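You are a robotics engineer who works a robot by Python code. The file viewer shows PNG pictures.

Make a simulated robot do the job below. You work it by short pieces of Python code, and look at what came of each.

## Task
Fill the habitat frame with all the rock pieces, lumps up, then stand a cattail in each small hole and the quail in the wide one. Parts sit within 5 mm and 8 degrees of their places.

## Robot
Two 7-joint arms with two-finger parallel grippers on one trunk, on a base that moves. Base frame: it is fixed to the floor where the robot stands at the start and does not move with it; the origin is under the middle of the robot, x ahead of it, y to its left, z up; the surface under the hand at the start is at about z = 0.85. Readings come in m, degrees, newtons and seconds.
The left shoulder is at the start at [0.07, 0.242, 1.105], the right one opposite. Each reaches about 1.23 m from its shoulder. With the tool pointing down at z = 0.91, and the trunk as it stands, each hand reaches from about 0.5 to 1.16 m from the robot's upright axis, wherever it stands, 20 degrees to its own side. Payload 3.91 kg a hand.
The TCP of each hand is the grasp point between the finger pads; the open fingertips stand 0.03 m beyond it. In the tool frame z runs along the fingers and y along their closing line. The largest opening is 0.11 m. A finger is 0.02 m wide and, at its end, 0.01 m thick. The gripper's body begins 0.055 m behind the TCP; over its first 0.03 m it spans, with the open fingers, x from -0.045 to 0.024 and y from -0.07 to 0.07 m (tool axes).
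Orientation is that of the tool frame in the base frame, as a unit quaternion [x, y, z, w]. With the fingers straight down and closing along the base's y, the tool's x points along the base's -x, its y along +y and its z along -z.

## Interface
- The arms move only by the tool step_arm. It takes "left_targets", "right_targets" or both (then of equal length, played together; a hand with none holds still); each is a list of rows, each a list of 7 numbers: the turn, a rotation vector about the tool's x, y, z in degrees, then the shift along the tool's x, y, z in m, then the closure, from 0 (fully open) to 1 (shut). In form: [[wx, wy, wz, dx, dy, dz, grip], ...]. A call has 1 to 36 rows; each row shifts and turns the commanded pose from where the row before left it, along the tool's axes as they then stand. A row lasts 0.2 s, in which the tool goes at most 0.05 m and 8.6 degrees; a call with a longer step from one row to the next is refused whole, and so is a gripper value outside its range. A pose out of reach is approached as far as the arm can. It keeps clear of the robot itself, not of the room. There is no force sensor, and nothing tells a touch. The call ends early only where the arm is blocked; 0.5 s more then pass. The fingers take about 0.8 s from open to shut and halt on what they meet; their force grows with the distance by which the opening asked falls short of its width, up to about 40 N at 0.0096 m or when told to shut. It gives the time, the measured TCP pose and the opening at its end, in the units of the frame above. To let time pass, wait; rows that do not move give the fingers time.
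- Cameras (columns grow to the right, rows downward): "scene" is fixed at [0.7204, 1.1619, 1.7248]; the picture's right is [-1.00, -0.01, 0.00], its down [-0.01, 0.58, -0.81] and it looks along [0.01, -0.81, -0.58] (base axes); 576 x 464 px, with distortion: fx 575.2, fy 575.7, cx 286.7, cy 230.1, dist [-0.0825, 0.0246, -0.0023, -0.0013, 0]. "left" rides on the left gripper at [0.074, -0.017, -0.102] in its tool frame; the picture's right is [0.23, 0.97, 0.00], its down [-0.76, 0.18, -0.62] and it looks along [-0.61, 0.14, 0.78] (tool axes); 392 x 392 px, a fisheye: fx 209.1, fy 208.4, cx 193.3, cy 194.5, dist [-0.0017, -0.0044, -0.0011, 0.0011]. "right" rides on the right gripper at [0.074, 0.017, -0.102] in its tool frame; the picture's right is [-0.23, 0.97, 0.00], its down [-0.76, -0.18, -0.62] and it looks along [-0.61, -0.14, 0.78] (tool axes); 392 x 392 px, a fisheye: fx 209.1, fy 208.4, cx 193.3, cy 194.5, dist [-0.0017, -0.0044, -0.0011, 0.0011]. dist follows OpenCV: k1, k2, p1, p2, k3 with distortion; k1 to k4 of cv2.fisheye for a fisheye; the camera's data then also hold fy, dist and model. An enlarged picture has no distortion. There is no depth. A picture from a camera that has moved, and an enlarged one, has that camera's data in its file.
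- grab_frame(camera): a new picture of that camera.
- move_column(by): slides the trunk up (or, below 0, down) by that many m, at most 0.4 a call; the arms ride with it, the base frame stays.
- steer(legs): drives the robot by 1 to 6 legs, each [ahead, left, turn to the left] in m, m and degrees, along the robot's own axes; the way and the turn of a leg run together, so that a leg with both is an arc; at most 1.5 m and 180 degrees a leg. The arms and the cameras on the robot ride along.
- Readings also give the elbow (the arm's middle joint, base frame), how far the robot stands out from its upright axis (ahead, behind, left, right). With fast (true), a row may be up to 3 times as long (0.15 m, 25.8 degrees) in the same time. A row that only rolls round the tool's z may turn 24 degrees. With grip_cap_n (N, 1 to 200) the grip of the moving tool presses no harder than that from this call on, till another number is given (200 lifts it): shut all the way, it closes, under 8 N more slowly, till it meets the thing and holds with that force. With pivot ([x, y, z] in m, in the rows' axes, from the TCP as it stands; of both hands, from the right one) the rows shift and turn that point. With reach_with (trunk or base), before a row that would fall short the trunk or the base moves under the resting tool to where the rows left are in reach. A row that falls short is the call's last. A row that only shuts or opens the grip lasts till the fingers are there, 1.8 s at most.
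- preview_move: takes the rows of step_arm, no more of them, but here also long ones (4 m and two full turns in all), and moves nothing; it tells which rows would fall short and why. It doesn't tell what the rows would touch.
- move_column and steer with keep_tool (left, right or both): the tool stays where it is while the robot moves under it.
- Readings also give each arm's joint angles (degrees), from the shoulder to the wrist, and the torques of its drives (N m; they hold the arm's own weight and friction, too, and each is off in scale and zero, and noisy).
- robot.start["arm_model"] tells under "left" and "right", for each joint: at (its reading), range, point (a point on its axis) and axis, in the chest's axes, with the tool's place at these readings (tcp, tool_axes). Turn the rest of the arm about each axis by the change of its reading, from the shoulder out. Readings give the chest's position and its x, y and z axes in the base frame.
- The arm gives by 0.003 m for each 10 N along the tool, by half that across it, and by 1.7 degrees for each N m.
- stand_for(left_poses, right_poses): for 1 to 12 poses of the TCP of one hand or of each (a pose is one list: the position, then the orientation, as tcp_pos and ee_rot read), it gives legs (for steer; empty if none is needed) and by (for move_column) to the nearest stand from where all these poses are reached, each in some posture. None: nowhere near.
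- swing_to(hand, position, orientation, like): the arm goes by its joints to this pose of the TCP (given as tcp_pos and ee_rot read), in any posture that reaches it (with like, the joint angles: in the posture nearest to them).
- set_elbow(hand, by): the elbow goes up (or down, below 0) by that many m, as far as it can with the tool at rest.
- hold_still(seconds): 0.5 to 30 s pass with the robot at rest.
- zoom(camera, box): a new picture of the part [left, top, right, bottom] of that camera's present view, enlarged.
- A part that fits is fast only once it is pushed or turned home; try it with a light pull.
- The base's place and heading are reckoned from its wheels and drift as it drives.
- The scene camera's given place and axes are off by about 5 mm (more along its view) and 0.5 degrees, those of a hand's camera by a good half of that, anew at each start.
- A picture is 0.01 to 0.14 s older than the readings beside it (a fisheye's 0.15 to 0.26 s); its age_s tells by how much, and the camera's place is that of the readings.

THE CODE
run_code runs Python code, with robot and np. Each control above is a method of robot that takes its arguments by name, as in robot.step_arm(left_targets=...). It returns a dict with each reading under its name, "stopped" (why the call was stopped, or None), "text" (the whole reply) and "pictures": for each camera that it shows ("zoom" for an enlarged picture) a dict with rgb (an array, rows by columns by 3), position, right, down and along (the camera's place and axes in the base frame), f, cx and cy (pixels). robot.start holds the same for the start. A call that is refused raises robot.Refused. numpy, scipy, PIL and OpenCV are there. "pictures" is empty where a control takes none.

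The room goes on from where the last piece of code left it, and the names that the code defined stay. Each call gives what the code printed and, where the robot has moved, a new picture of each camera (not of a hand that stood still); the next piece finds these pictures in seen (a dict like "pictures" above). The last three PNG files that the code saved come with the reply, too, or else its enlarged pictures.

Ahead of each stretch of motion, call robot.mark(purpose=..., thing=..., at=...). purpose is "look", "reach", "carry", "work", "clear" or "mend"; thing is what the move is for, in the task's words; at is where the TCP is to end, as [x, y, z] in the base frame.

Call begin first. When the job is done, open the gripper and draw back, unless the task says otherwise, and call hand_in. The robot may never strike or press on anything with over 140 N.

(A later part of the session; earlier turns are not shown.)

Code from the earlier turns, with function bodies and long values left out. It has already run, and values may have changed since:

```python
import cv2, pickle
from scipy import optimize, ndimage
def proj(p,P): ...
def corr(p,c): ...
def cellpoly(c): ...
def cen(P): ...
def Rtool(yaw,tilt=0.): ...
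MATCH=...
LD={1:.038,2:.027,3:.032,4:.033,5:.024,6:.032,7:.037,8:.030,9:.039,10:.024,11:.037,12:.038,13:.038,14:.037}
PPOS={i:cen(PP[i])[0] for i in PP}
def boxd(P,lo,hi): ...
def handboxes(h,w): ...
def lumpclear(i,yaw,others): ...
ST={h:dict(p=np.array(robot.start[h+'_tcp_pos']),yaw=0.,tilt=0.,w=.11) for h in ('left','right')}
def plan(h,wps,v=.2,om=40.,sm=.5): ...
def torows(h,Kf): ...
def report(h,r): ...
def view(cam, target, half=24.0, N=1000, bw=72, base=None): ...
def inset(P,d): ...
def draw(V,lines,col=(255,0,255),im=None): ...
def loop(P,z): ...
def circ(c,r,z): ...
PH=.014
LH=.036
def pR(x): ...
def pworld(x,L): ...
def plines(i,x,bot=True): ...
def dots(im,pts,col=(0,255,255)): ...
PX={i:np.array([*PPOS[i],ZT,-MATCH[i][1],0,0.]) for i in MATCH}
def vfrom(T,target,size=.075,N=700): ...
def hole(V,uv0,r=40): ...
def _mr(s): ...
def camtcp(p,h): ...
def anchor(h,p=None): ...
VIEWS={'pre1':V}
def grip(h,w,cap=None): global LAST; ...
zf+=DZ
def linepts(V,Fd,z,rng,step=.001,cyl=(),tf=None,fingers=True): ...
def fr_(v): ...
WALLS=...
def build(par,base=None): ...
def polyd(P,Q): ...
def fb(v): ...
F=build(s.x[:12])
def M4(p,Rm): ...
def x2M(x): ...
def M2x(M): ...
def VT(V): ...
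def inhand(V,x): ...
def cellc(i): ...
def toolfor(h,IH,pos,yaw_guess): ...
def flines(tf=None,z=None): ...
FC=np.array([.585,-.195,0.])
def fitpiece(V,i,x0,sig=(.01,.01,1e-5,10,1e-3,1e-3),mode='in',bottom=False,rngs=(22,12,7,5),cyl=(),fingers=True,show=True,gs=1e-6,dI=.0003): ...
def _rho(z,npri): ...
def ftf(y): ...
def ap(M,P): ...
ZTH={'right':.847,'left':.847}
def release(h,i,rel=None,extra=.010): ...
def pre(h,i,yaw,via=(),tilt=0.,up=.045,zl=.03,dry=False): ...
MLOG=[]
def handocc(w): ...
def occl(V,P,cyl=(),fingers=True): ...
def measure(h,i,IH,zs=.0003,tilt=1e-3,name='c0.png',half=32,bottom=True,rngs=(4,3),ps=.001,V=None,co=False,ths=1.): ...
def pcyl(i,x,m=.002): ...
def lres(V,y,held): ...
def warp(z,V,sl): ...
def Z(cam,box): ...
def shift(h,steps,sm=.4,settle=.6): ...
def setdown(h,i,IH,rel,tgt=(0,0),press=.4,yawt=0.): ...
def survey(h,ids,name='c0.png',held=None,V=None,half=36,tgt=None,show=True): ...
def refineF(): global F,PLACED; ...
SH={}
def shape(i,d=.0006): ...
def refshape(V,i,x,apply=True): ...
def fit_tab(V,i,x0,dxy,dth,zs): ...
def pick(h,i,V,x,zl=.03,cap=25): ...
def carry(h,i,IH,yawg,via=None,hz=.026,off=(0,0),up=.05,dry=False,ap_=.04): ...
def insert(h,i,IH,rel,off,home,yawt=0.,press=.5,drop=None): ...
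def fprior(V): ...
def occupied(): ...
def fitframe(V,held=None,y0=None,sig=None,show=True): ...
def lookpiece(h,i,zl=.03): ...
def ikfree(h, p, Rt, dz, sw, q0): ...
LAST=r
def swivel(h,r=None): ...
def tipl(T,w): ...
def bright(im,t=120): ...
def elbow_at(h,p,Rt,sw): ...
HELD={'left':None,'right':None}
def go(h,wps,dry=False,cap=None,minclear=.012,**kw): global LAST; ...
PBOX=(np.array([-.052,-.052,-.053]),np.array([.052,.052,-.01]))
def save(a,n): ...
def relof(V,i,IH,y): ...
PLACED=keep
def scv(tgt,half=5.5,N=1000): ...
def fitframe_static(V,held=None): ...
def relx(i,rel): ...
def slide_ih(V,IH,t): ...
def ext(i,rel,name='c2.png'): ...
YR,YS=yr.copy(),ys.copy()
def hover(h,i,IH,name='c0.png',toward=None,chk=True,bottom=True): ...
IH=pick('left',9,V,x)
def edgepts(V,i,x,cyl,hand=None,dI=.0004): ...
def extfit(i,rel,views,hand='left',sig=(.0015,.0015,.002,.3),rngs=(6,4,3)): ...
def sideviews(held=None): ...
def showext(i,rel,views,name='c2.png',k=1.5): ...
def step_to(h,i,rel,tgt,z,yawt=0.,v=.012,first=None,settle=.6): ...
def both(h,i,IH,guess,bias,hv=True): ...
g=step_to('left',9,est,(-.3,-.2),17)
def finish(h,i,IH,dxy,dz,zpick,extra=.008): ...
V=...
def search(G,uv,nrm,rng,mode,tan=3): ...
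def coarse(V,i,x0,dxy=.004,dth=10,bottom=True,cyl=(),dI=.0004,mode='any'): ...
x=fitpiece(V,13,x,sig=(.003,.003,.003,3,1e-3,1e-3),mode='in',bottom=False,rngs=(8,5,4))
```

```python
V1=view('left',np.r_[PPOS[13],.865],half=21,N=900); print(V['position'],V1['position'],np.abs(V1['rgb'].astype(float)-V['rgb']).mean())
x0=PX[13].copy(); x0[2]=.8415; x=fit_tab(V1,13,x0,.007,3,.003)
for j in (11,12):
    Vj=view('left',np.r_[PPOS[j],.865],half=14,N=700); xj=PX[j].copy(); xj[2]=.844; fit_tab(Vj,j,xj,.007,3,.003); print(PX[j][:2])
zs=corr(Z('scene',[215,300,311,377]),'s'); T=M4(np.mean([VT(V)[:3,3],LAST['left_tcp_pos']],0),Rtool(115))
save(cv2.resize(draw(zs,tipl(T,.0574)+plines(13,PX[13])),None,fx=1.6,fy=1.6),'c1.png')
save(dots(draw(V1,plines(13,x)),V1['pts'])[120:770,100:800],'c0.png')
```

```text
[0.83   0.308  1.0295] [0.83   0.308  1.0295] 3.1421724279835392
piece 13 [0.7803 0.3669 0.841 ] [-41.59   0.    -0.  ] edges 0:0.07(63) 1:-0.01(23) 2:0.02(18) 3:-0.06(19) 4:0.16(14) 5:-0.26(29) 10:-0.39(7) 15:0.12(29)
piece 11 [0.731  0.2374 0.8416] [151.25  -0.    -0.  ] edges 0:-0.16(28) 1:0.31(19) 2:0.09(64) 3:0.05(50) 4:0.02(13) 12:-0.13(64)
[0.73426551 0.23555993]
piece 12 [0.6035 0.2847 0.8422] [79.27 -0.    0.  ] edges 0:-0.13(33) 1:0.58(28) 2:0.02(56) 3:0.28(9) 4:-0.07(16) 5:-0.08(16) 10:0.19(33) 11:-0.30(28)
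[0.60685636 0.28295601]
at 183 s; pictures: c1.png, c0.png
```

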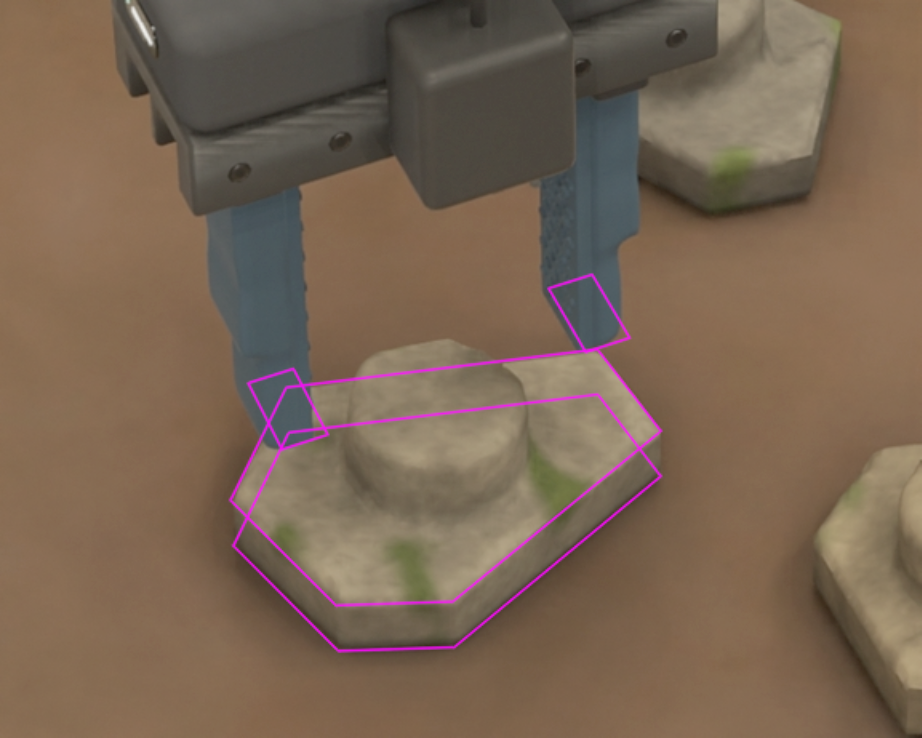

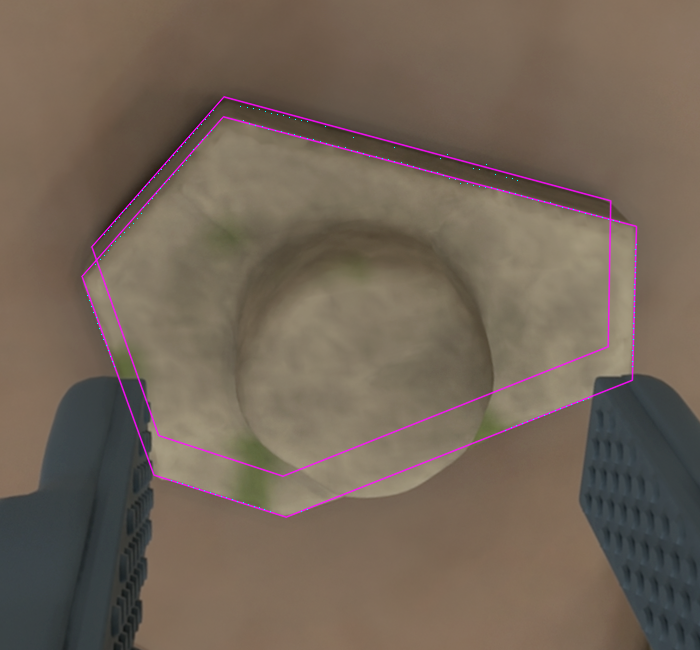

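```python
ZTH['left']=.8435
x[:2]+=(V1['position'][:2]-x[:2])*.0015/.175; x[2]+=.0015
IH=pick('left',13,V1,x); HELD['left']=PBOX
carry('left',13,IH,157,via=[dict(p=[.77,.32,1.08]),dict(p=[.74,.21,1.155],yaw=122),dict(p=[.67,.0,1.155],yaw=137),dict(p=[.59,-.25,1.04],yaw=155)],hz=.019)
V,y,rel=hover('left',13,IH,toward=(.56,-.2))
g=rel.copy(); g[4:]=0; SV=sideviews((13,relx(13,g))); r2=extfit(13,g,SV,rngs=(10,6,4,3)); showext(13,r2,SV)
```

```text
left t 183.9 stopped None pos [0.779, 0.3647, 0.8978] err mm [-2.9  0.8 -0.2] rot err [0.06 0.1  0.32] w 0.0574 
  q [102.4, 52.7, -123.9, 99.6, -86.4, 64.9, -20.8] elbow [0.4193, 0.6515, 1.3017] chest [0.009, -0.0011, 1.2465] tq [39.24, -6.51, 19.34, 0.17, 0.38, 0.09, -0.04]
  swivel 22.6
piece 13 [0.7799 0.3647 0.8438] [-41.63   0.    -0.  ] edges 0:0.08(63) 1:-0.04(10) 2:-0.05(5) 3:0.06(18) 4:0.20(1) 5:-0.22(29) 10:-0.49(5) 15:0.13(29)
left t 185.2 stopped None pos [0.7793, 0.364, 0.8995] err mm [-2.6  0.1  1.5] rot err [ 0.1  -0.06  0.32] w 0.037 
  q [102.4, 52.7, -123.9, 99.7, -86.6, 65.0, -20.6] elbow [0.4193, 0.6515, 1.3017] chest [0.0089, -0.0012, 1.2465] tq [38.89, -6.02, 19.16, 0.18, 0.3, 0.1, -0.03]
piece 13 [0.78   0.3647 0.8435] [-41.5    0.17  -0.12] edges 0:0.08(63) 1:0.03(23) 3:-0.13(6) 4:0.17(15) 5:-0.22(29) 10:-0.46(6) 15:0.13(29)
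z [0.8978 0.898  0.8992 0.8983 0.8995] in hand [ 0.71  0.63 54.79]
rows 34 clear [0.061 0.315 0.036] at rows [12  0 10] every row is in reach
left t 192.1 stopped None pos [0.5701, -0.2895, 0.9378] err mm [-0.5  0.3  1.6] rot err [ 0.25  0.07 -0.03] w 0.037 
  q [107.0, -6.5, -118.0, 99.7, -76.5, 58.5, 75.1] elbow [0.5867, 0.1494, 1.3882] chest [0.0099, -0.0079, 1.2473] tq [41.83, 5.74, 18.02, -3.53, 0.37, 0.14, -0.07]
  swivel 33.3
frame mm [-1.7   2.25 -3.47] deg [ 0.09 -0.18 -0.03] n 169 5 res px 0.07
piece 13 [ 0.5703 -0.2889  0.8833] [ 0.02  0.34 -0.13] edges 0:0.04(54) 1:-0.05(23) 3:-0.15(6) 4:0.05(15) 5:-0.05(29) 10:-0.03(63) 15:0.05(29)
refit minus grip [ 0.11  0.   -0.02  0.02]
REL [ 1.07 -0.4  23.58  0.03  0.25  0.05] tcp(map)-aim [ 1.24 -0.49  5.58]
side views [ 1.92 -0.28 25.1   0.97] n [190, 254] res px 1.13
at 192 s; pictures: scene, left, c1.png, c0.png, c2.png
```

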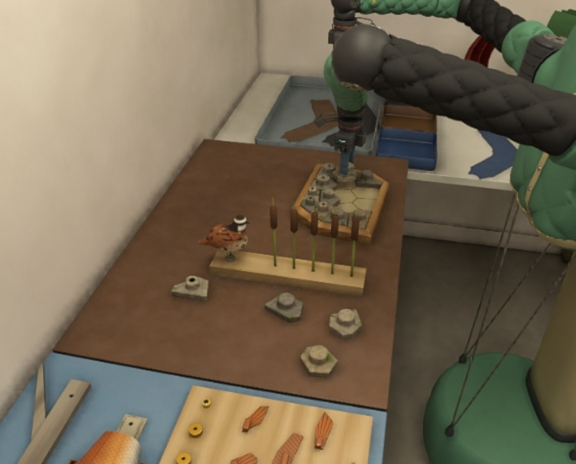

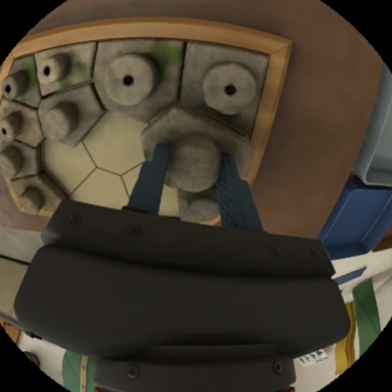

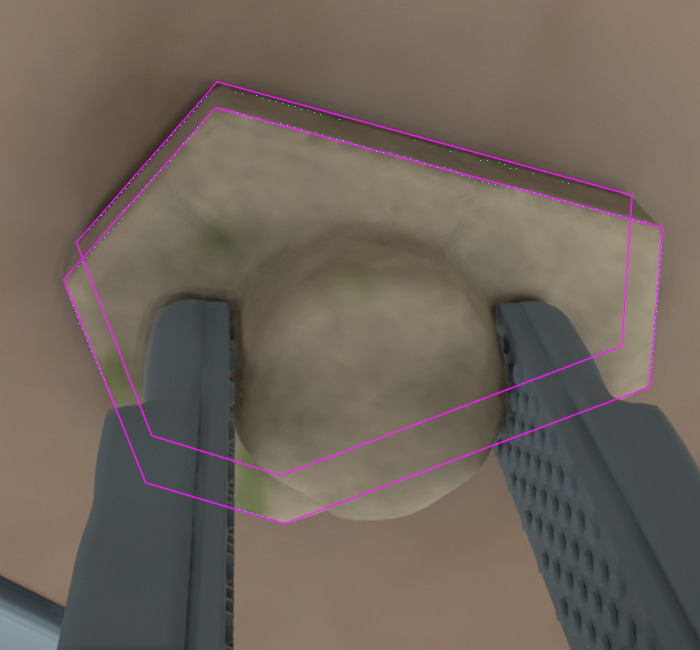

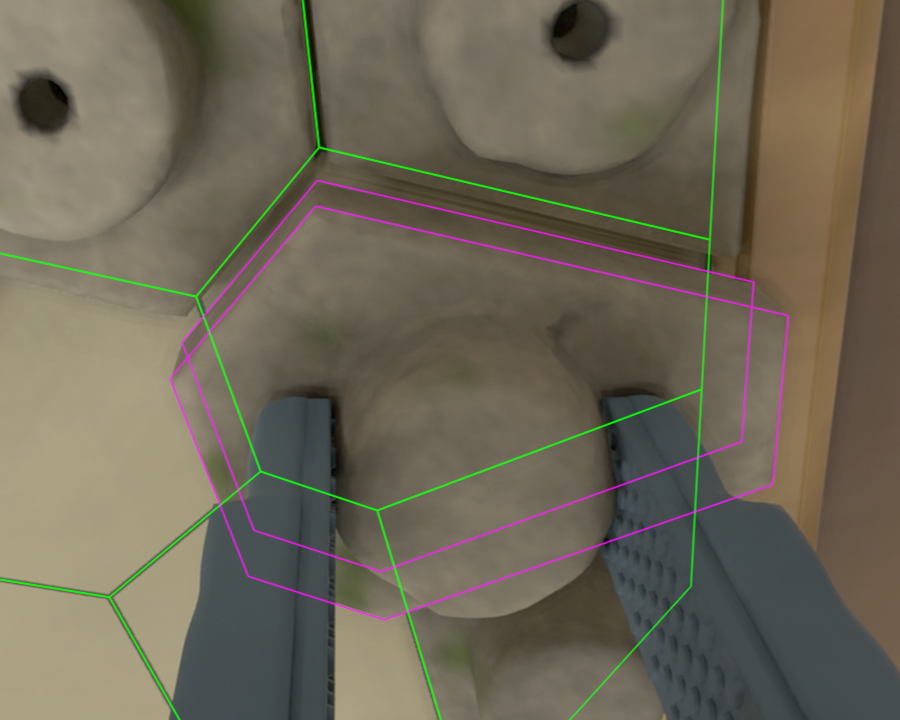

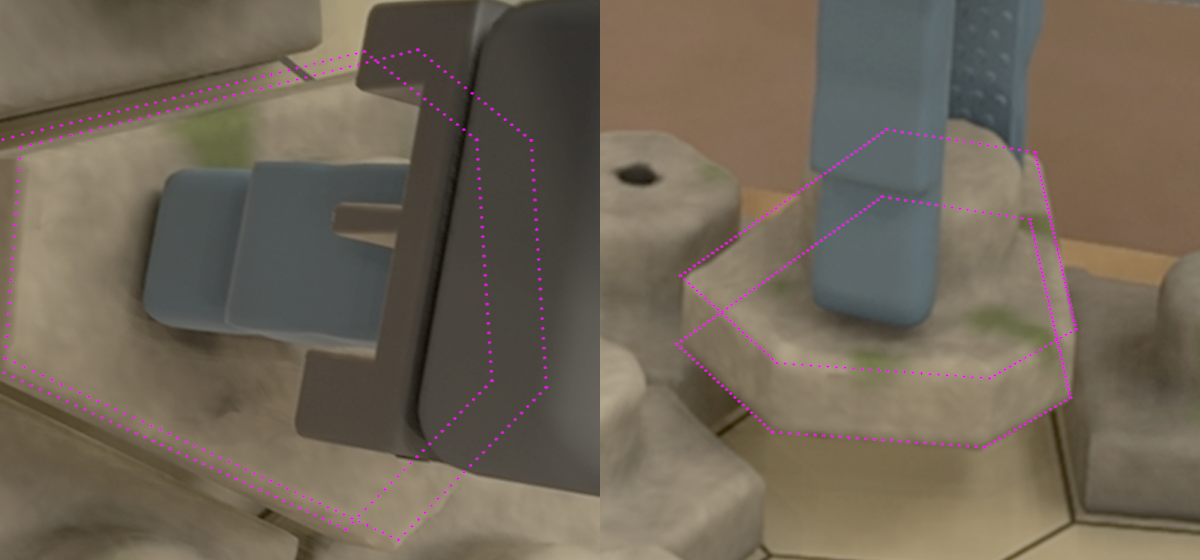

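```python
def pedges(V,j,x,cyl,hand=None):
    Q=shape(j); E=np.roll(Q,-1,0)-Q; Ln=np.linalg.norm(E,axis=1); No=-np.sign(cen(Q)[1])*np.c_[-E[:,1],E[:,0]]/Ln[:,None]; L=[];El=[];Nl=[];B=[]
    others=[cellpoly(MATCH[k][0]) for k in PLACED if k!=j]; hull=np.array([F[w[0]] for w in WALLS])
    for k in range(len(Q)):
        t=np.arange(.003,Ln[k]-.003,.001)/Ln[k]
        if not len(t): continue
        mid=Q[k]+E[k]/2; v=V['position']-pworld(x,np.r_[mid,0]); face=(pR(x)@np.r_[No[k],0])@v/np.linalg.norm(v); o=(cellc(j)+mid+No[k]*.005)[None]
        free=polyd(o,hull)[0]<0 and all(polyd(o,q)[0]>0 for q in others); ins=.0003 if face<-.3 else -.0001 if face>.3 else .0001
        L+=[np.r_[Q[k]+a*E[k]-No[k]*ins,PH] for a in t]; El+=[np.r_[E[k]/Ln[k],0]]*len(t); Nl+=[np.r_[No[k],0]]*len(t); B+=[free and face<.02]*len(t)
    L,El,Nl,B=map(np.array,(L,El,Nl,B)); P=pworld(x,L); c=pworld(x,[0,0,LH*.8]); ok=~occl(V,P,[(c[0],c[1],LD[j]/2+.003,x[2]+LH+.001)]+list(cyl))
    if hand:
        d=V['position']-P; d/=np.linalg.norm(d,axis=1)[:,None]; S=P[:,None]+d[:,None]*np.arange(.002,.35,.003)[None,:,None]
        T=M4(np.array(LAST[hand+'_tcp_pos']),Rtool(ST[hand]['yaw'],ST[hand]['tilt'])); Lh=(S-T[:3,3])@T[:3,:3]
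        for b in handocc(LAST[hand+'_width'])+handboxes(hand,.03)[5:]: ok&=~(boxd(Lh,b[0],b[1])<.005).any(1)
    return L[ok],El[ok],Nl[ok],B[ok]
def reg2(V,held=None,y0=None,sig=None,hand=None,ps=.4,upd=False,rngs=(8,5,4),name=None):
    if y0 is None: y0,sig=fprior(V)
    y=fitframe(V,held,y0=y0,sig=sig,show=False); G=np.log(V['rgb'].astype(np.float32)+8); occ=occupied(); dp={j:np.zeros(3) for j in PLACED}
    def xp(j,d): return PLACED[j]+np.r_[d[:2]/1000,0,d[2],0,0]
    for rng in rngs:
        M=ftf(y); cy={j:pcyl(j,M2x(M@x2M(PLACED[j])),0) for j in PLACED}; hc=pcyl(*held) if held else []
        o={e:v for e,v in linepts(V,F,zf,rng,cyl=[c for j in PLACED for c in pcyl(j,M2x(M@x2M(PLACED[j])))]+hc,tf=lambda P:ap(M,P)).items() if e not in occ}
        LP=[np.vstack([v[k] for v in o.values()]) for k in range(3)] if o else None; D={}
        for j in PLACED:
            x=M2x(M@x2M(xp(j,dp[j]))); L,El,Nl,B=pedges(V,j,x,[cy[k][0] for k in PLACED if k!=j]+hc,hand)
            if len(L)<12: continue
            uv=proj(V,pworld(x,L)); tg=proj(V,pworld(x,L+El*.001))-uv; tg/=np.linalg.norm(tg,axis=1)[:,None]; nr=np.c_[-tg[:,1],tg[:,0]]; nr*=np.sign(((proj(V,pworld(x,L+Nl*.001))-uv)*nr).sum(1))[:,None]
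            m,g=search(G,uv,nr,rng,'in'); m2,g2=search(G,uv,nr,rng,'any'); m[B]=m2[B]; g[B]=g2[B]/1.7; k=(g>.015)&(V['rgb'][uv[:,1].astype(int),uv[:,0].astype(int)].sum(1)>30)
            if k.sum()>=10: D[j]=(L[k],m[k],nr[k],np.clip(g[k]/.04,0,1))
        js=list(D); npri=6+3*len(js)
        def f(v):
            M=ftf(v[:6]); out=[((proj(V,ap(M,LP[0]))-LP[1])*LP[2]).sum(1)/1.2] if LP else []
            for j,d in zip(js,v[6:].reshape(-1,3)):
                L,m,nr,w=D[j]; out.append(((proj(V,ap(M@x2M(xp(j,d)),L))-m)*nr).sum(1)*w/4)
            return np.concatenate(out+[(v[:6]-y0)/sig,(v[6:].reshape(-1,3)/[ps,ps,ps*1.2]).ravel()])
        s=optimize.least_squares(f,np.r_[y,np.concatenate([dp[j] for j in js]) if js else []],loss=lambda z:_rho(z,npri),x_scale=[.001]*3+[1]*(npri-3)); y=s.x[:6]
        for j,d in zip(js,s.x[6:].reshape(-1,3)): dp[j]=d
    print(V['cam'],'reg mm',np.round(y[:3]*1000,2),np.round(y[3:],2),'lines',0 if not LP else len(LP[0]),' '.join('%d:%s(%d)'%(j,np.round([*(xp(j,dp[j])[:2]-cellc(j))*1000,xp(j,dp[j])[3]],1).tolist(),len(D[j][0])) for j in js))
    if name:
        M=ftf(y); im=draw(V,sum([plines(j,M2x(M@x2M(xp(j,dp[j]))),False) for j in PLACED],[]))
        for j in js: dots(im,D[j][1])
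        save(cv2.resize(im,None,fx=1000/im.shape[0],fy=1000/im.shape[0],interpolation=cv2.INTER_AREA),name)
    if upd:
        for j in js:
            if len(D[j][0])>60: PLACED[j]=xp(j,dp[j]*upd)
    return y
PLACED[9]=np.r_[cellc(9)+[.0007,-.0006],zf,0,0,0]
xh=M2x(VT(V)@IH); y=reg2(V,(13,xh),name='c0.png'); print(np.round(relof(V,13,IH,y),2))
g=relof(V,13,IH,y); g[4:]=0
YRS=np.array([.001,.001,.001,.13,.13,.2]); YR=fprior(SV[0][0])[0]
yr=reg2(SV[0][0],(13,relx(13,g)),y0=YR,sig=YRS,hand='left',rngs=(12,8,5,4),name='c1.png')
SV[0]=(SV[0][0],yr); r2=extfit(13,g,SV); extfit(13,g,SV[1:],sig=(.0015,.0015,.0003,.3))
```

```text
left reg mm [-1.3   1.75 -2.27] [ 0.06 -0.72 -0.03] lines 167 1:[-0.5, -0.6, -0.2](152) 2:[-0.3, 0.2, -0.9](42) 5:[0.6, -0.1, 0.2](130) 4:[-0.1, -0.3, -0.5](42) 6:[-1.6, 2.4, 0.0](99) 3:[-1.1, 1.5, -0.6](135) 10:[-0.4, -0.4, -0.4](23) 7:[-0.3, 0.3, -0.2](79) 9:[0.4, -0.6, -0.1](186)
[8.600e-01 9.000e-02 2.246e+01 2.000e-02 2.800e-01 5.900e-01]
right reg mm [-2.39 -1.48  0.54] [-0.41  0.26  0.6 ] lines 65 1:[0.2, -0.8, -0.2](142) 5:[2.5, -0.2, 0.0](79) 4:[0.6, -0.5, -0.3](94) 3:[-0.1, 0.7, 0.1](18) 9:[1.5, -0.6, 0.0](96)
side views [ 1.43 -0.5  24.68  0.8 ] n [201, 258] res px 1.23
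side views [ 1.02 -3.94 22.6   0.44] n [258] res px 1.08
at 192 s; pictures: c0.png, c1.png
```

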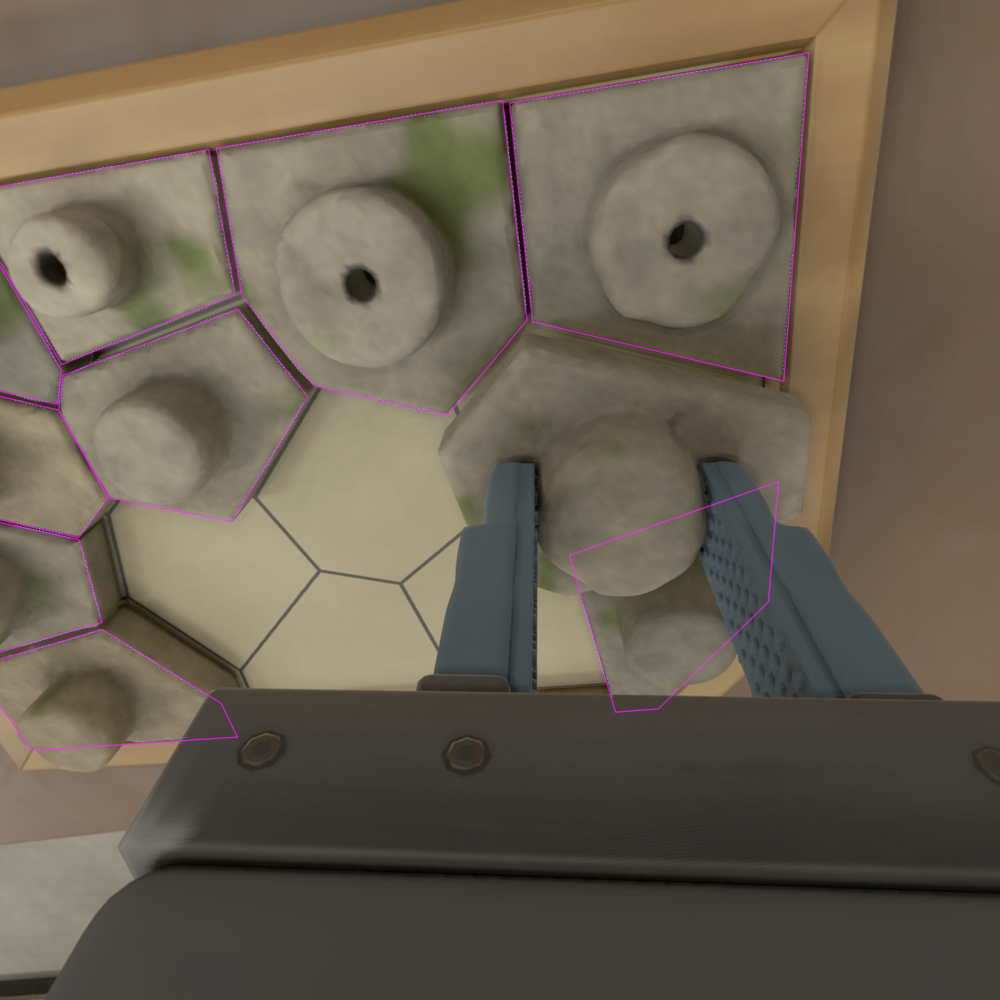

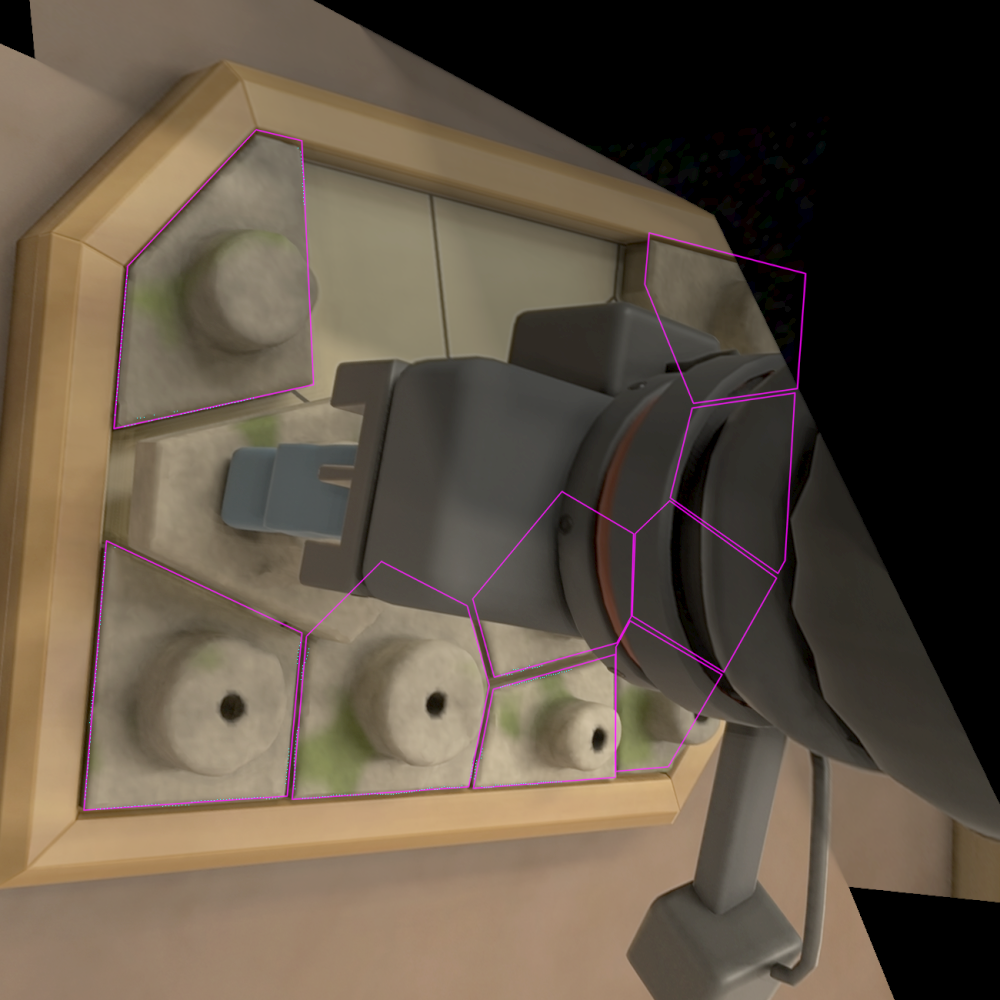

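```python
def hover2(h,i,IH,name='c0.png',toward=None,upd=False,bottom=True):
    c=ST[h]['p']-[0,0,.06]; t=np.r_[FC[:2],c[2]] if toward is None else np.r_[toward,c[2]]; d=t-c; c=c+d/np.linalg.norm(d)*min(.02,np.linalg.norm(d))
    V=view(h,c,half=36,N=1550); xh=M2x(VT(V)@IH); y0,sig=fprior(V); sig[3:5]=.05; y=reg2(V,(i,xh),y0=y0,sig=sig,upd=upd); rel=relof(V,i,IH,y); M=ftf(y)
    print('REL',np.round(rel,2).tolist(),'tcp(map)-aim',np.round(((np.linalg.inv(M)@VT(V))[:3,3]-ST[h]['p'])*1000,2)); MLOG.append((h,i,dict(ST[h]),None,y,rel))
    im=V['rgb'].copy()
    for col,Ls in (((255,0,255),plines(i,xh,bottom)),((0,255,0),sum([plines(j,M2x(M@x2M(PLACED[j])),False) for j in PLACED],[]))):
        for L in Ls:
            for a,b in zip(L,L[1:]):
                for q in proj(V,np.linspace(a,b,int(np.linalg.norm(b-a)/.0012)+2)): cv2.circle(im,(int(q[0]*16),int(q[1]*16)),12,col,-1,cv2.LINE_AA,4)
    c=proj(V,xh[:3]); save(cv2.getRectSubPix(im,(900,720),(float(c[0]),float(c[1]-20))),name); return V,y,rel
def scenefit(i,rel,name='c2.png'):
    g=rel.copy(); g[4:]=0; vs=scv([.59,-.2,.87],half=5,N=1100); sv=[(vs,YS)]; r=extfit(i,g,sv,sig=(.0015,.0002,.003,.1),rngs=(8,5,4)); showext(i,r,sv,name); return r
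shift('left',[(-1.05,.7,-7.3,0,.01)],settle=.8)
V,y,rel=hover2('left',13,IH); r2=scenefit(13,rel)
```

```text
left t 194.2 stopped None pos [0.5689, -0.2877, 0.9303] err mm [-0.6  1.4  1.4] rot err [ 0.25  0.07 -0.03] w 0.037 
  q [106.6, -6.7, -118.5, 99.8, -77.1, 58.0, 75.5] elbow [0.5865, 0.1495, 1.3829] chest [0.0099, -0.0079, 1.2473] tq [42.68, 5.69, 18.01, -2.63, 0.33, 0.13, -0.04]
  swivel 33.2
left reg mm [-1.35 -0.07 -1.1 ] [ 0.04 -0.25  0.03] lines 165 1:[-1.0, -0.2, -0.2](148) 5:[0.1, 0.4, 0.9](87) 4:[-0.1, -0.1, -0.6](40) 6:[-0.5, 2.6, -0.3](64) 3:[-1.4, 1.8, -0.5](114) 9:[0.1, -0.2, -0.0](185)
REL [-1.12, 1.19, 13.94, 0.03, 0.25, 0.2] tcp(map)-aim [0.24 0.39 3.24]
side views [-0.14  1.11 16.87  0.17] n [263] res px 1.52
at 194 s; pictures: scene, left, c0.png, c2.png
```

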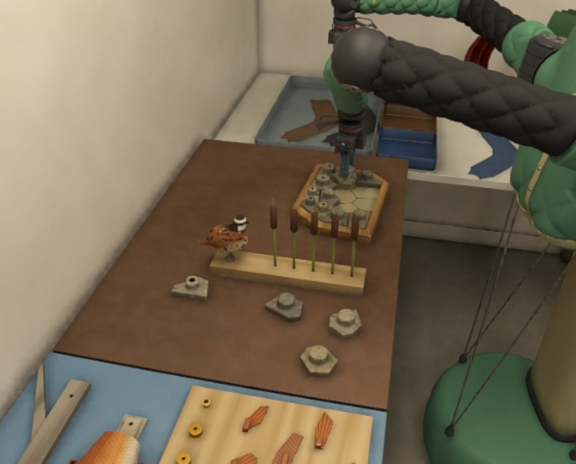

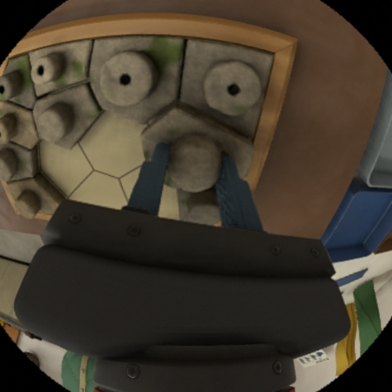

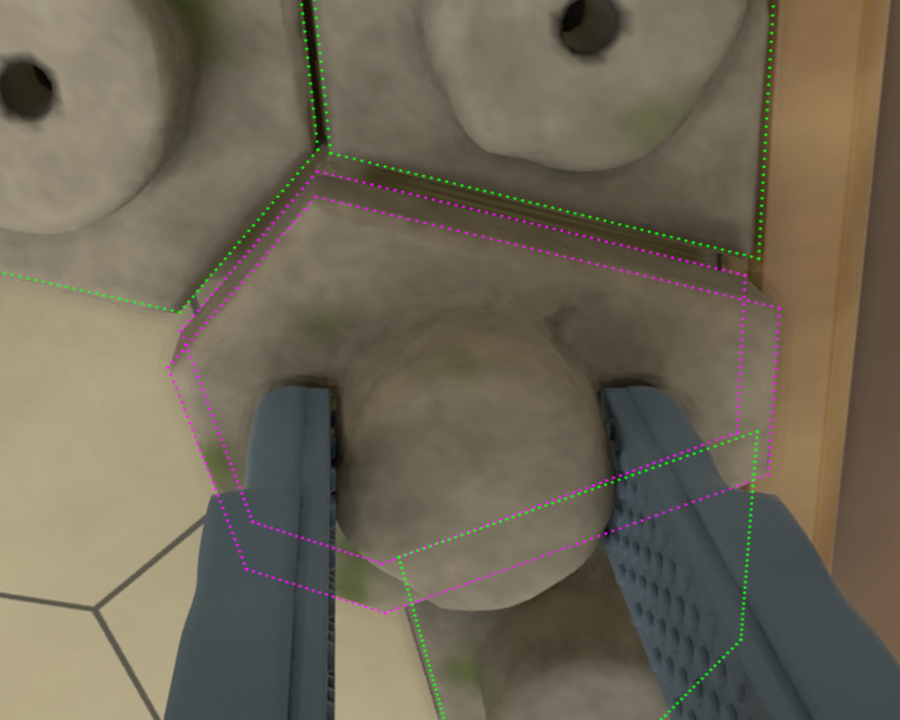

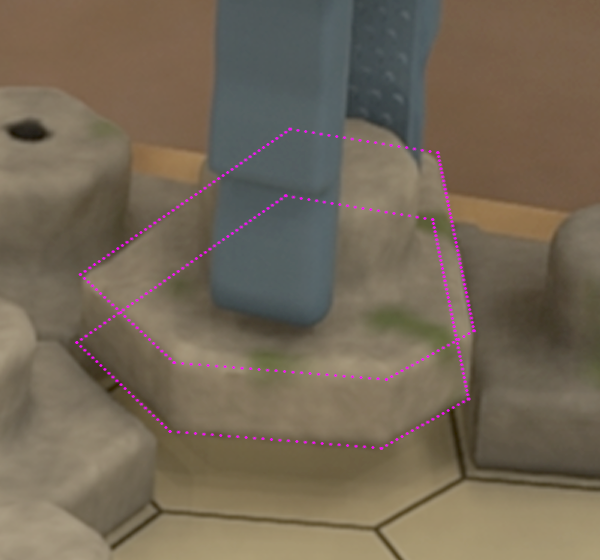

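```python
for j in PLACED: PLACED[j][2]=zf+.001
def release(h,i,rel=None,extra=.010):
    s=ST[h]; robot.mark(purpose='clear',thing='rock piece',at=(s['p']+[0,0,.05]).tolist())
    grip(h,LAST[h+'_width']+extra)
    PLACED[i]=np.r_[cellc(i)+(0 if rel is None else rel[:2]/1000),zf+.001,0 if rel is None else rel[3],0,0]
print(np.round(relof(V,13,IH,reg2(V,(13,M2x(VT(V)@IH)))),2).tolist())
shift('left',[(0,0,-6,0,.008)],settle=.3)
V,y,rel=hover2('left',13,IH); r2=scenefit(13,rel)
```

```text
left reg mm [-1.76  0.33 -1.74] [ 0.1  -0.45 -0.06] lines 167 1:[-0.4, -0.5, -0.1](148) 5:[0.5, -0.0, 0.9](87) 4:[-0.2, -0.4, -0.6](40) 6:[-0.1, 2.0, -0.2](64) 3:[-1.0, 1.3, -0.4](114) 9:[0.5, -0.7, 0.0](185)
[-0.52, 0.78, 14.74, 0.12, 0.19, 0.4]
left t 195.9 stopped None pos [0.5688, -0.2895, 0.9246] err mm [-0.7 -0.4  1.7] rot err [ 0.25  0.07 -0.03] w 0.037 
  q [106.2, -6.9, -118.8, 99.4, -77.4, 57.8, 75.6] elbow [0.5877, 0.1434, 1.3808] chest [0.0099, -0.0079, 1.2473] tq [42.86, 5.35, 17.94, -2.78, 0.41, 0.14, -0.05]
  swivel 33.6
left reg mm [-0.74  2.42 -2.77] [ 0.07 -0.24  0.01] lines 165 1:[-0.6, -0.4, -0.2](139) 5:[0.3, 0.1, 0.8](72) 4:[-0.1, -0.4, -0.6](39) 6:[-0.1, 1.8, -0.2](52) 3:[-1.1, 1.3, -0.5](107) 9:[0.3, -0.7, 0.0](177)
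REL [-0.48, -0.16, 8.63, 0.07, 0.25, 0.17] tcp(map)-aim [ 0.85 -0.95  3.94]
side views [ 0.07 -0.24 10.9   0.17] n [237] res px 1.51
at 196 s; pictures: scene, left, c0.png, c2.png
```

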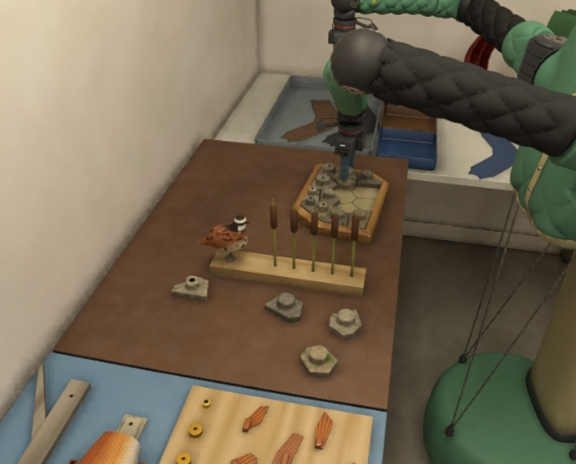

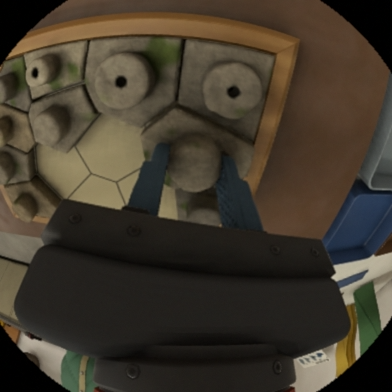

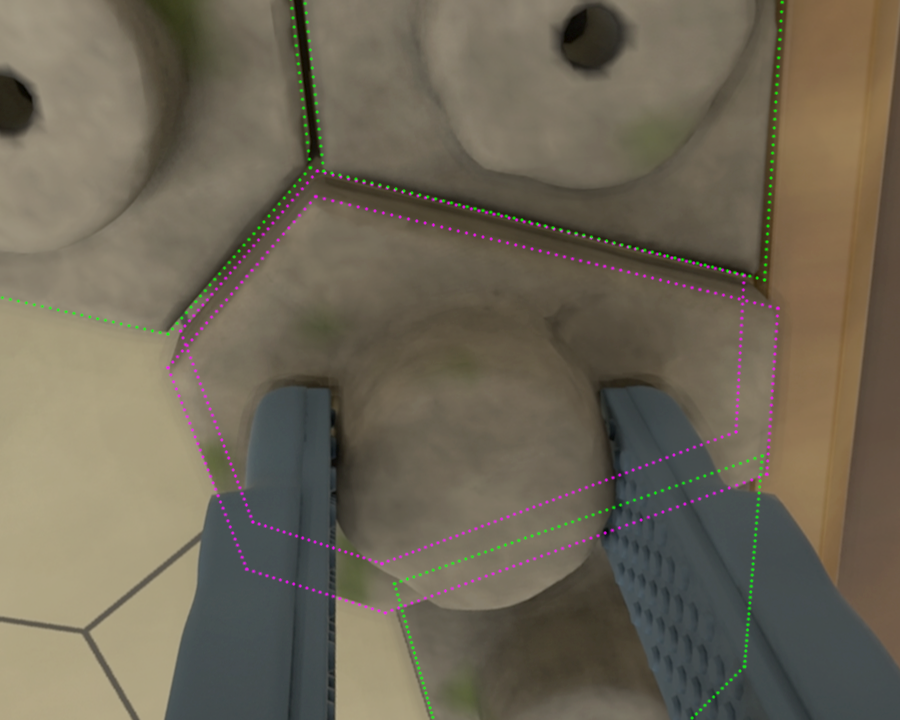

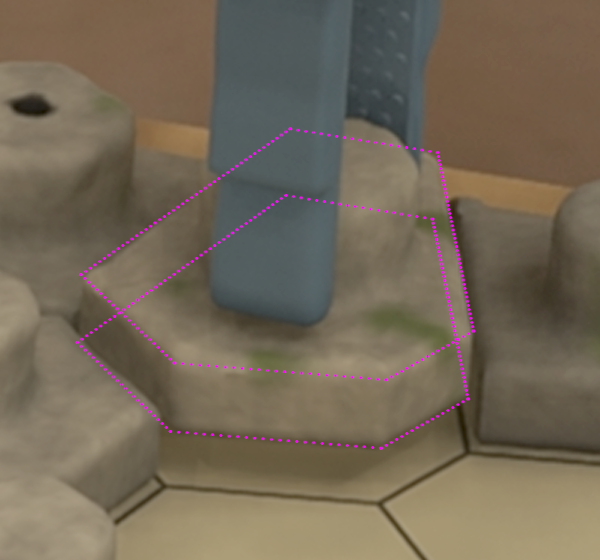

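```python
def finish(h,i,IH,dxy,dz,zpick,extra=.008,at=None):
    shift(h,[(*dxy,dz+1.5,0,.015),(*dxy,dz,0,.006)],settle=.3)
    V,y,rel=hover2(h,i,IH,bottom=False,name='c2.png'); z=np.mean([LAST[h+'_tcp_pos'][2],VT(V)[2,3]]); print('height over floor by readings mm',round((z-zpick-.0162)*1000,1))
    assert z-zpick-.0162<.0018
    release(h,i,np.r_[rel[:2],0,rel[3]],extra=extra); HELD[h]=None
def lookpiece(h,i,zl=.03):
    V=view(h,np.r_[PPOS[i],.865],half=21,N=900); x0=PX[i].copy(); T=VT(V); x0[2]=T[2,3]-(np.mean([T[2,3],LAST[h+'_tcp_pos'][2]])-ZTH[h])
    x=fit_tab(V,i,x0,.007,3,.0015); VIEWS['pre%d'%i]=V
    d=x[:3]-T[:3,3]; print('piece minus tcp mm',np.round(d*1000,1),'map diff',np.round((x[:2]-PPOS[i])*1000,1))
    save(dots(draw(V,plines(i,x)),V['pts'])[120:770,100:800],'c0.png'); return V,x
finish('left',13,IH,(-.1,-.6),-10.2,.8987)
V,x=pre('left',11,245,up=.06,via=[dict(p=[.61,-.10,1.14],yaw=180),dict(p=[.70,.20,1.15],yaw=235),dict(p=[.735,.25,1.10],yaw=245)])
```

```text
left t 197.6 stopped None pos [0.5695, -0.2899, 0.9141] err mm [ 0.1 -0.2  1.4] rot err [-0.09  0.14  0.08] w 0.037 
  q [105.4, -7.1, -119.3, 99.1, -77.9, 57.3, 75.6] elbow [0.5867, 0.1429, 1.3706] chest [0.0095, -0.0076, 1.2474] tq [40.04, 4.68, 16.03, -2.26, 0.32, 0.06, -0.11]
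  swivel 33.2
left reg mm [-1.95  1.84 -1.78] [ 0.15 -0.22  0.06] lines 149 1:[-0.1, -0.9, 0.0](204) 5:[0.6, 0.1, 0.7](61) 4:[-0.2, -0.6, -0.6](35) 6:[-0.2, 2.0, -0.3](41) 3:[-0.8, 1.3, -0.5](100) 9:[0.8, -0.8, 0.1](199)
REL [-0.17, -0.42, -0.04, 0.11, 0.01, 0.39] tcp(map)-aim [ 1.47 -0.39  5.46]
height over floor by readings mm 0.2
left t 198.4 stopped None pos [0.5696, -0.289, 0.9125] err mm [ 0.2  0.7 -0.2] rot err [0.05 0.22 0.08] w 0.0454 
  q [105.4, -7.1, -119.3, 99.1, -77.9, 57.4, 75.6] elbow [0.5899, 0.145, 1.3718] chest [0.0096, -0.0078, 1.2473] tq [41.27, 4.14, 16.42, -2.19, 0.27, -0.04, -0.04]
rows 27 clear [0.046 0.355 1.   ] at rows [24 24  0] every row is in reach
left t 204.4 stopped None pos [0.7324, 0.2369, 0.9294] err mm [-1.9  0.8  1.4] rot err [-0.28  0.23  0.19] w 0.0569 
  q [106.1, 45.6, -125.1, 108.9, -86.4, 64.0, 124.2] elbow [0.4578, 0.6085, 1.3404] chest [0.01, -0.0015, 1.2482] tq [39.8, -5.81, 18.86, 0.13, 0.38, 0.13, -0.05]
  swivel 24.0
piece 11 [0.7325 0.2329 0.8442] [151.23  -0.     0.  ] edges 0:0.01(32) 1:0.08(19) 2:0.13(64) 3:0.01(50) 4:-0.00(20) 11:0.01(19) 12:-0.13(64)
piece minus tcp mm [  0.7  -3.2 -85.7] map diff [-1.7 -2.6]
at 204 s; pictures: scene, left, c2.png, c0.png
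```

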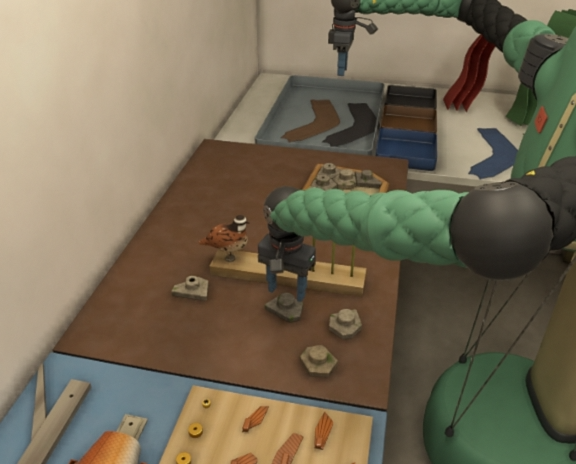

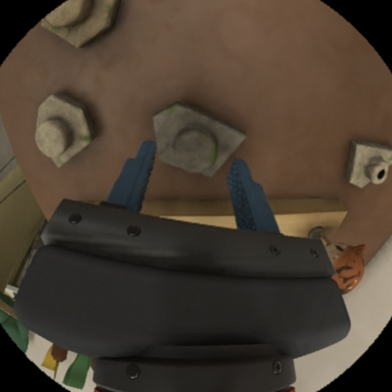

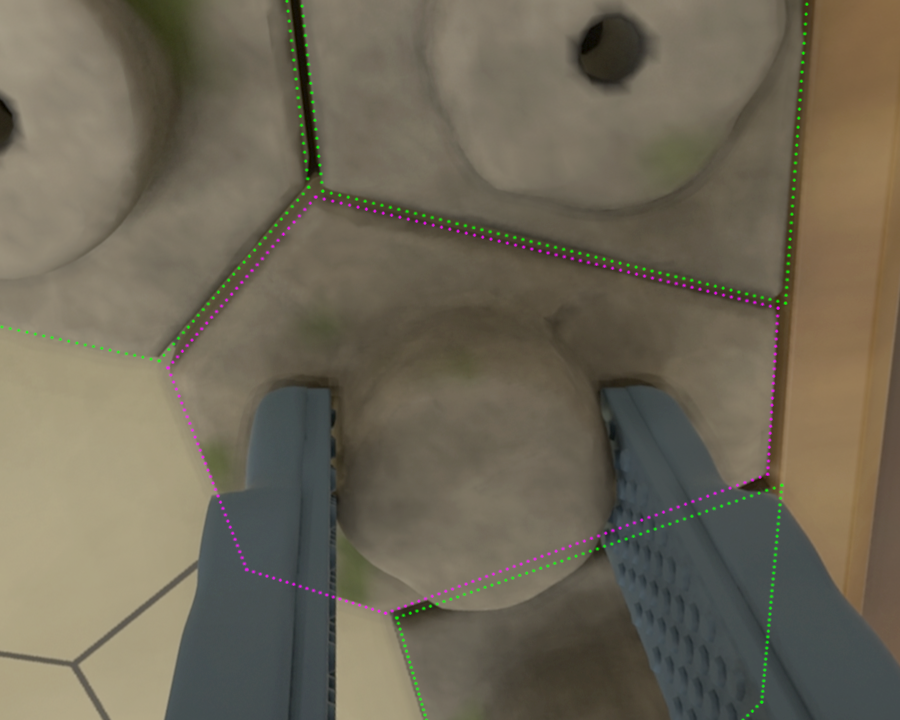

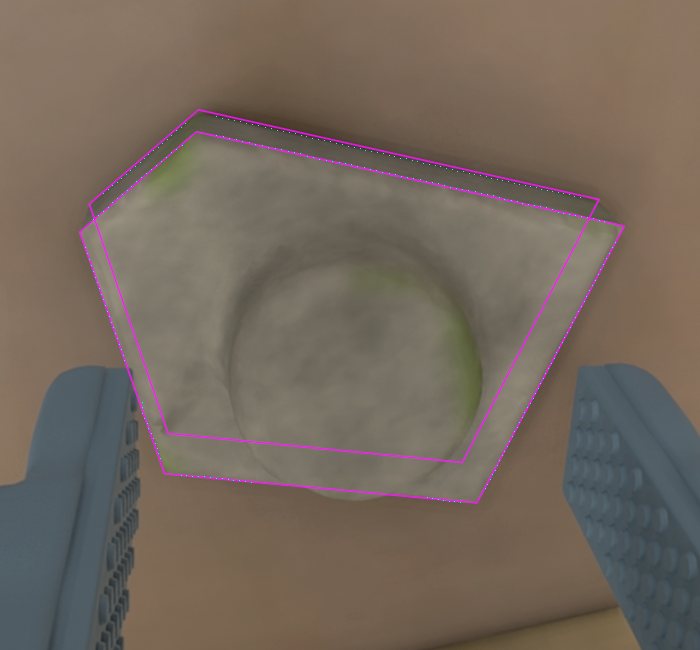

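```python
ZTH['left']=.8448
IH=pick('left',11,V,x); HELD['left']=PBOX
carry('left',11,IH,94,via=[dict(p=[.73,.24,1.11],yaw=228),dict(p=[.68,.16,1.16],yaw=205),dict(p=[.57,-.05,1.15],yaw=150),dict(p=[.525,-.21,1.03],yaw=105)],hz=.018,off=(1,1),ap_=.035)
V,y,rel=hover2('left',11,IH,toward=(.56,-.2)); r2=scenefit(11,rel)
```

```text
left t 205.7 stopped None pos [0.7326, 0.2333, 0.8989] err mm [-2.1  0.7  0.9] rot err [-0.18  0.29  0.19] w 0.0569 
  q [103.6, 44.7, -125.4, 107.9, -88.3, 62.4, 125.0] elbow [0.469, 0.6006, 1.3227] chest [0.0102, -0.0015, 1.2482] tq [41.41, -4.89, 18.65, 0.57, 0.27, 0.05, 0.0]
  swivel 24.4
piece 11 [0.7329 0.2329 0.8425] [151.09  -0.     0.  ] edges 0:-0.09(9) 1:0.08(19) 2:0.17(64) 3:0.01(25) 4:-0.26(13) 11:-0.04(19) 12:-0.22(64)
left t 207.1 stopped None pos [0.7328, 0.234, 0.9] err mm [-1.9  1.4  2. ] rot err [-0.06  0.1   0.25] w 0.0366 
  q [103.7, 44.6, -125.4, 108.0, -88.5, 62.4, 125.2] elbow [0.4699, 0.5989, 1.3237] chest [0.0101, -0.0016, 1.2482] tq [39.65, -5.52, 18.3, 0.57, 0.27, 0.18, -0.03]
piece 11 [0.7334 0.2322 0.8449] [ 1.5127e+02  1.7000e-01 -1.2000e-01] edges 0:-0.10(20) 1:0.07(19) 2:0.21(64) 3:-0.13(16) 4:0.28(3) 11:-0.07(19) 12:-0.22(64)
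z [0.8989 0.898  0.8995 0.9001 0.9   ] in hand [ 0.87  0.68 55.19]
rows 33 clear [0.041 0.354 0.021] at rows [3 0 8] every row is in reach
left t 213.8 stopped None pos [0.5165, -0.2319, 0.9364] err mm [-1.1  1.5  0.8] rot err [ 0.    0.   -0.01] w 0.0366 
  q [98.3, 2.5, -109.7, 111.2, -89.7, 68.9, 21.2] elbow [0.6082, 0.2335, 1.3128] chest [0.0092, -0.0064, 1.2454] tq [41.87, 1.82, 19.66, 1.37, 0.34, 0.13, -0.02]
  swivel 19.1
left reg mm [-1.41  2.   -3.73] [-0.18 -0.13  0.06] lines 27 1:[-0.0, -1.3, -0.4](79) 2:[-0.0, -0.5, -0.5](69) 5:[0.7, -0.5, -0.0](54) 4:[0.0, -0.4, -0.1](165) 3:[-0.9, 1.3, -1.2](134) 10:[0.1, 0.0, -0.1](60) 9:[0.9, -0.3, -0.5](115) 13:[-0.3, -0.1, -0.1](169)
REL [0.24, 0.51, 22.23, 0.05, -0.09, 0.17] tcp(map)-aim [-0.72 -0.68  5.23]
side views [ 0.2   0.5  22.43  0.07] n [317] res px 0.79
at 214 s; pictures: scene, left, c1.png, c0.png, c2.png
```

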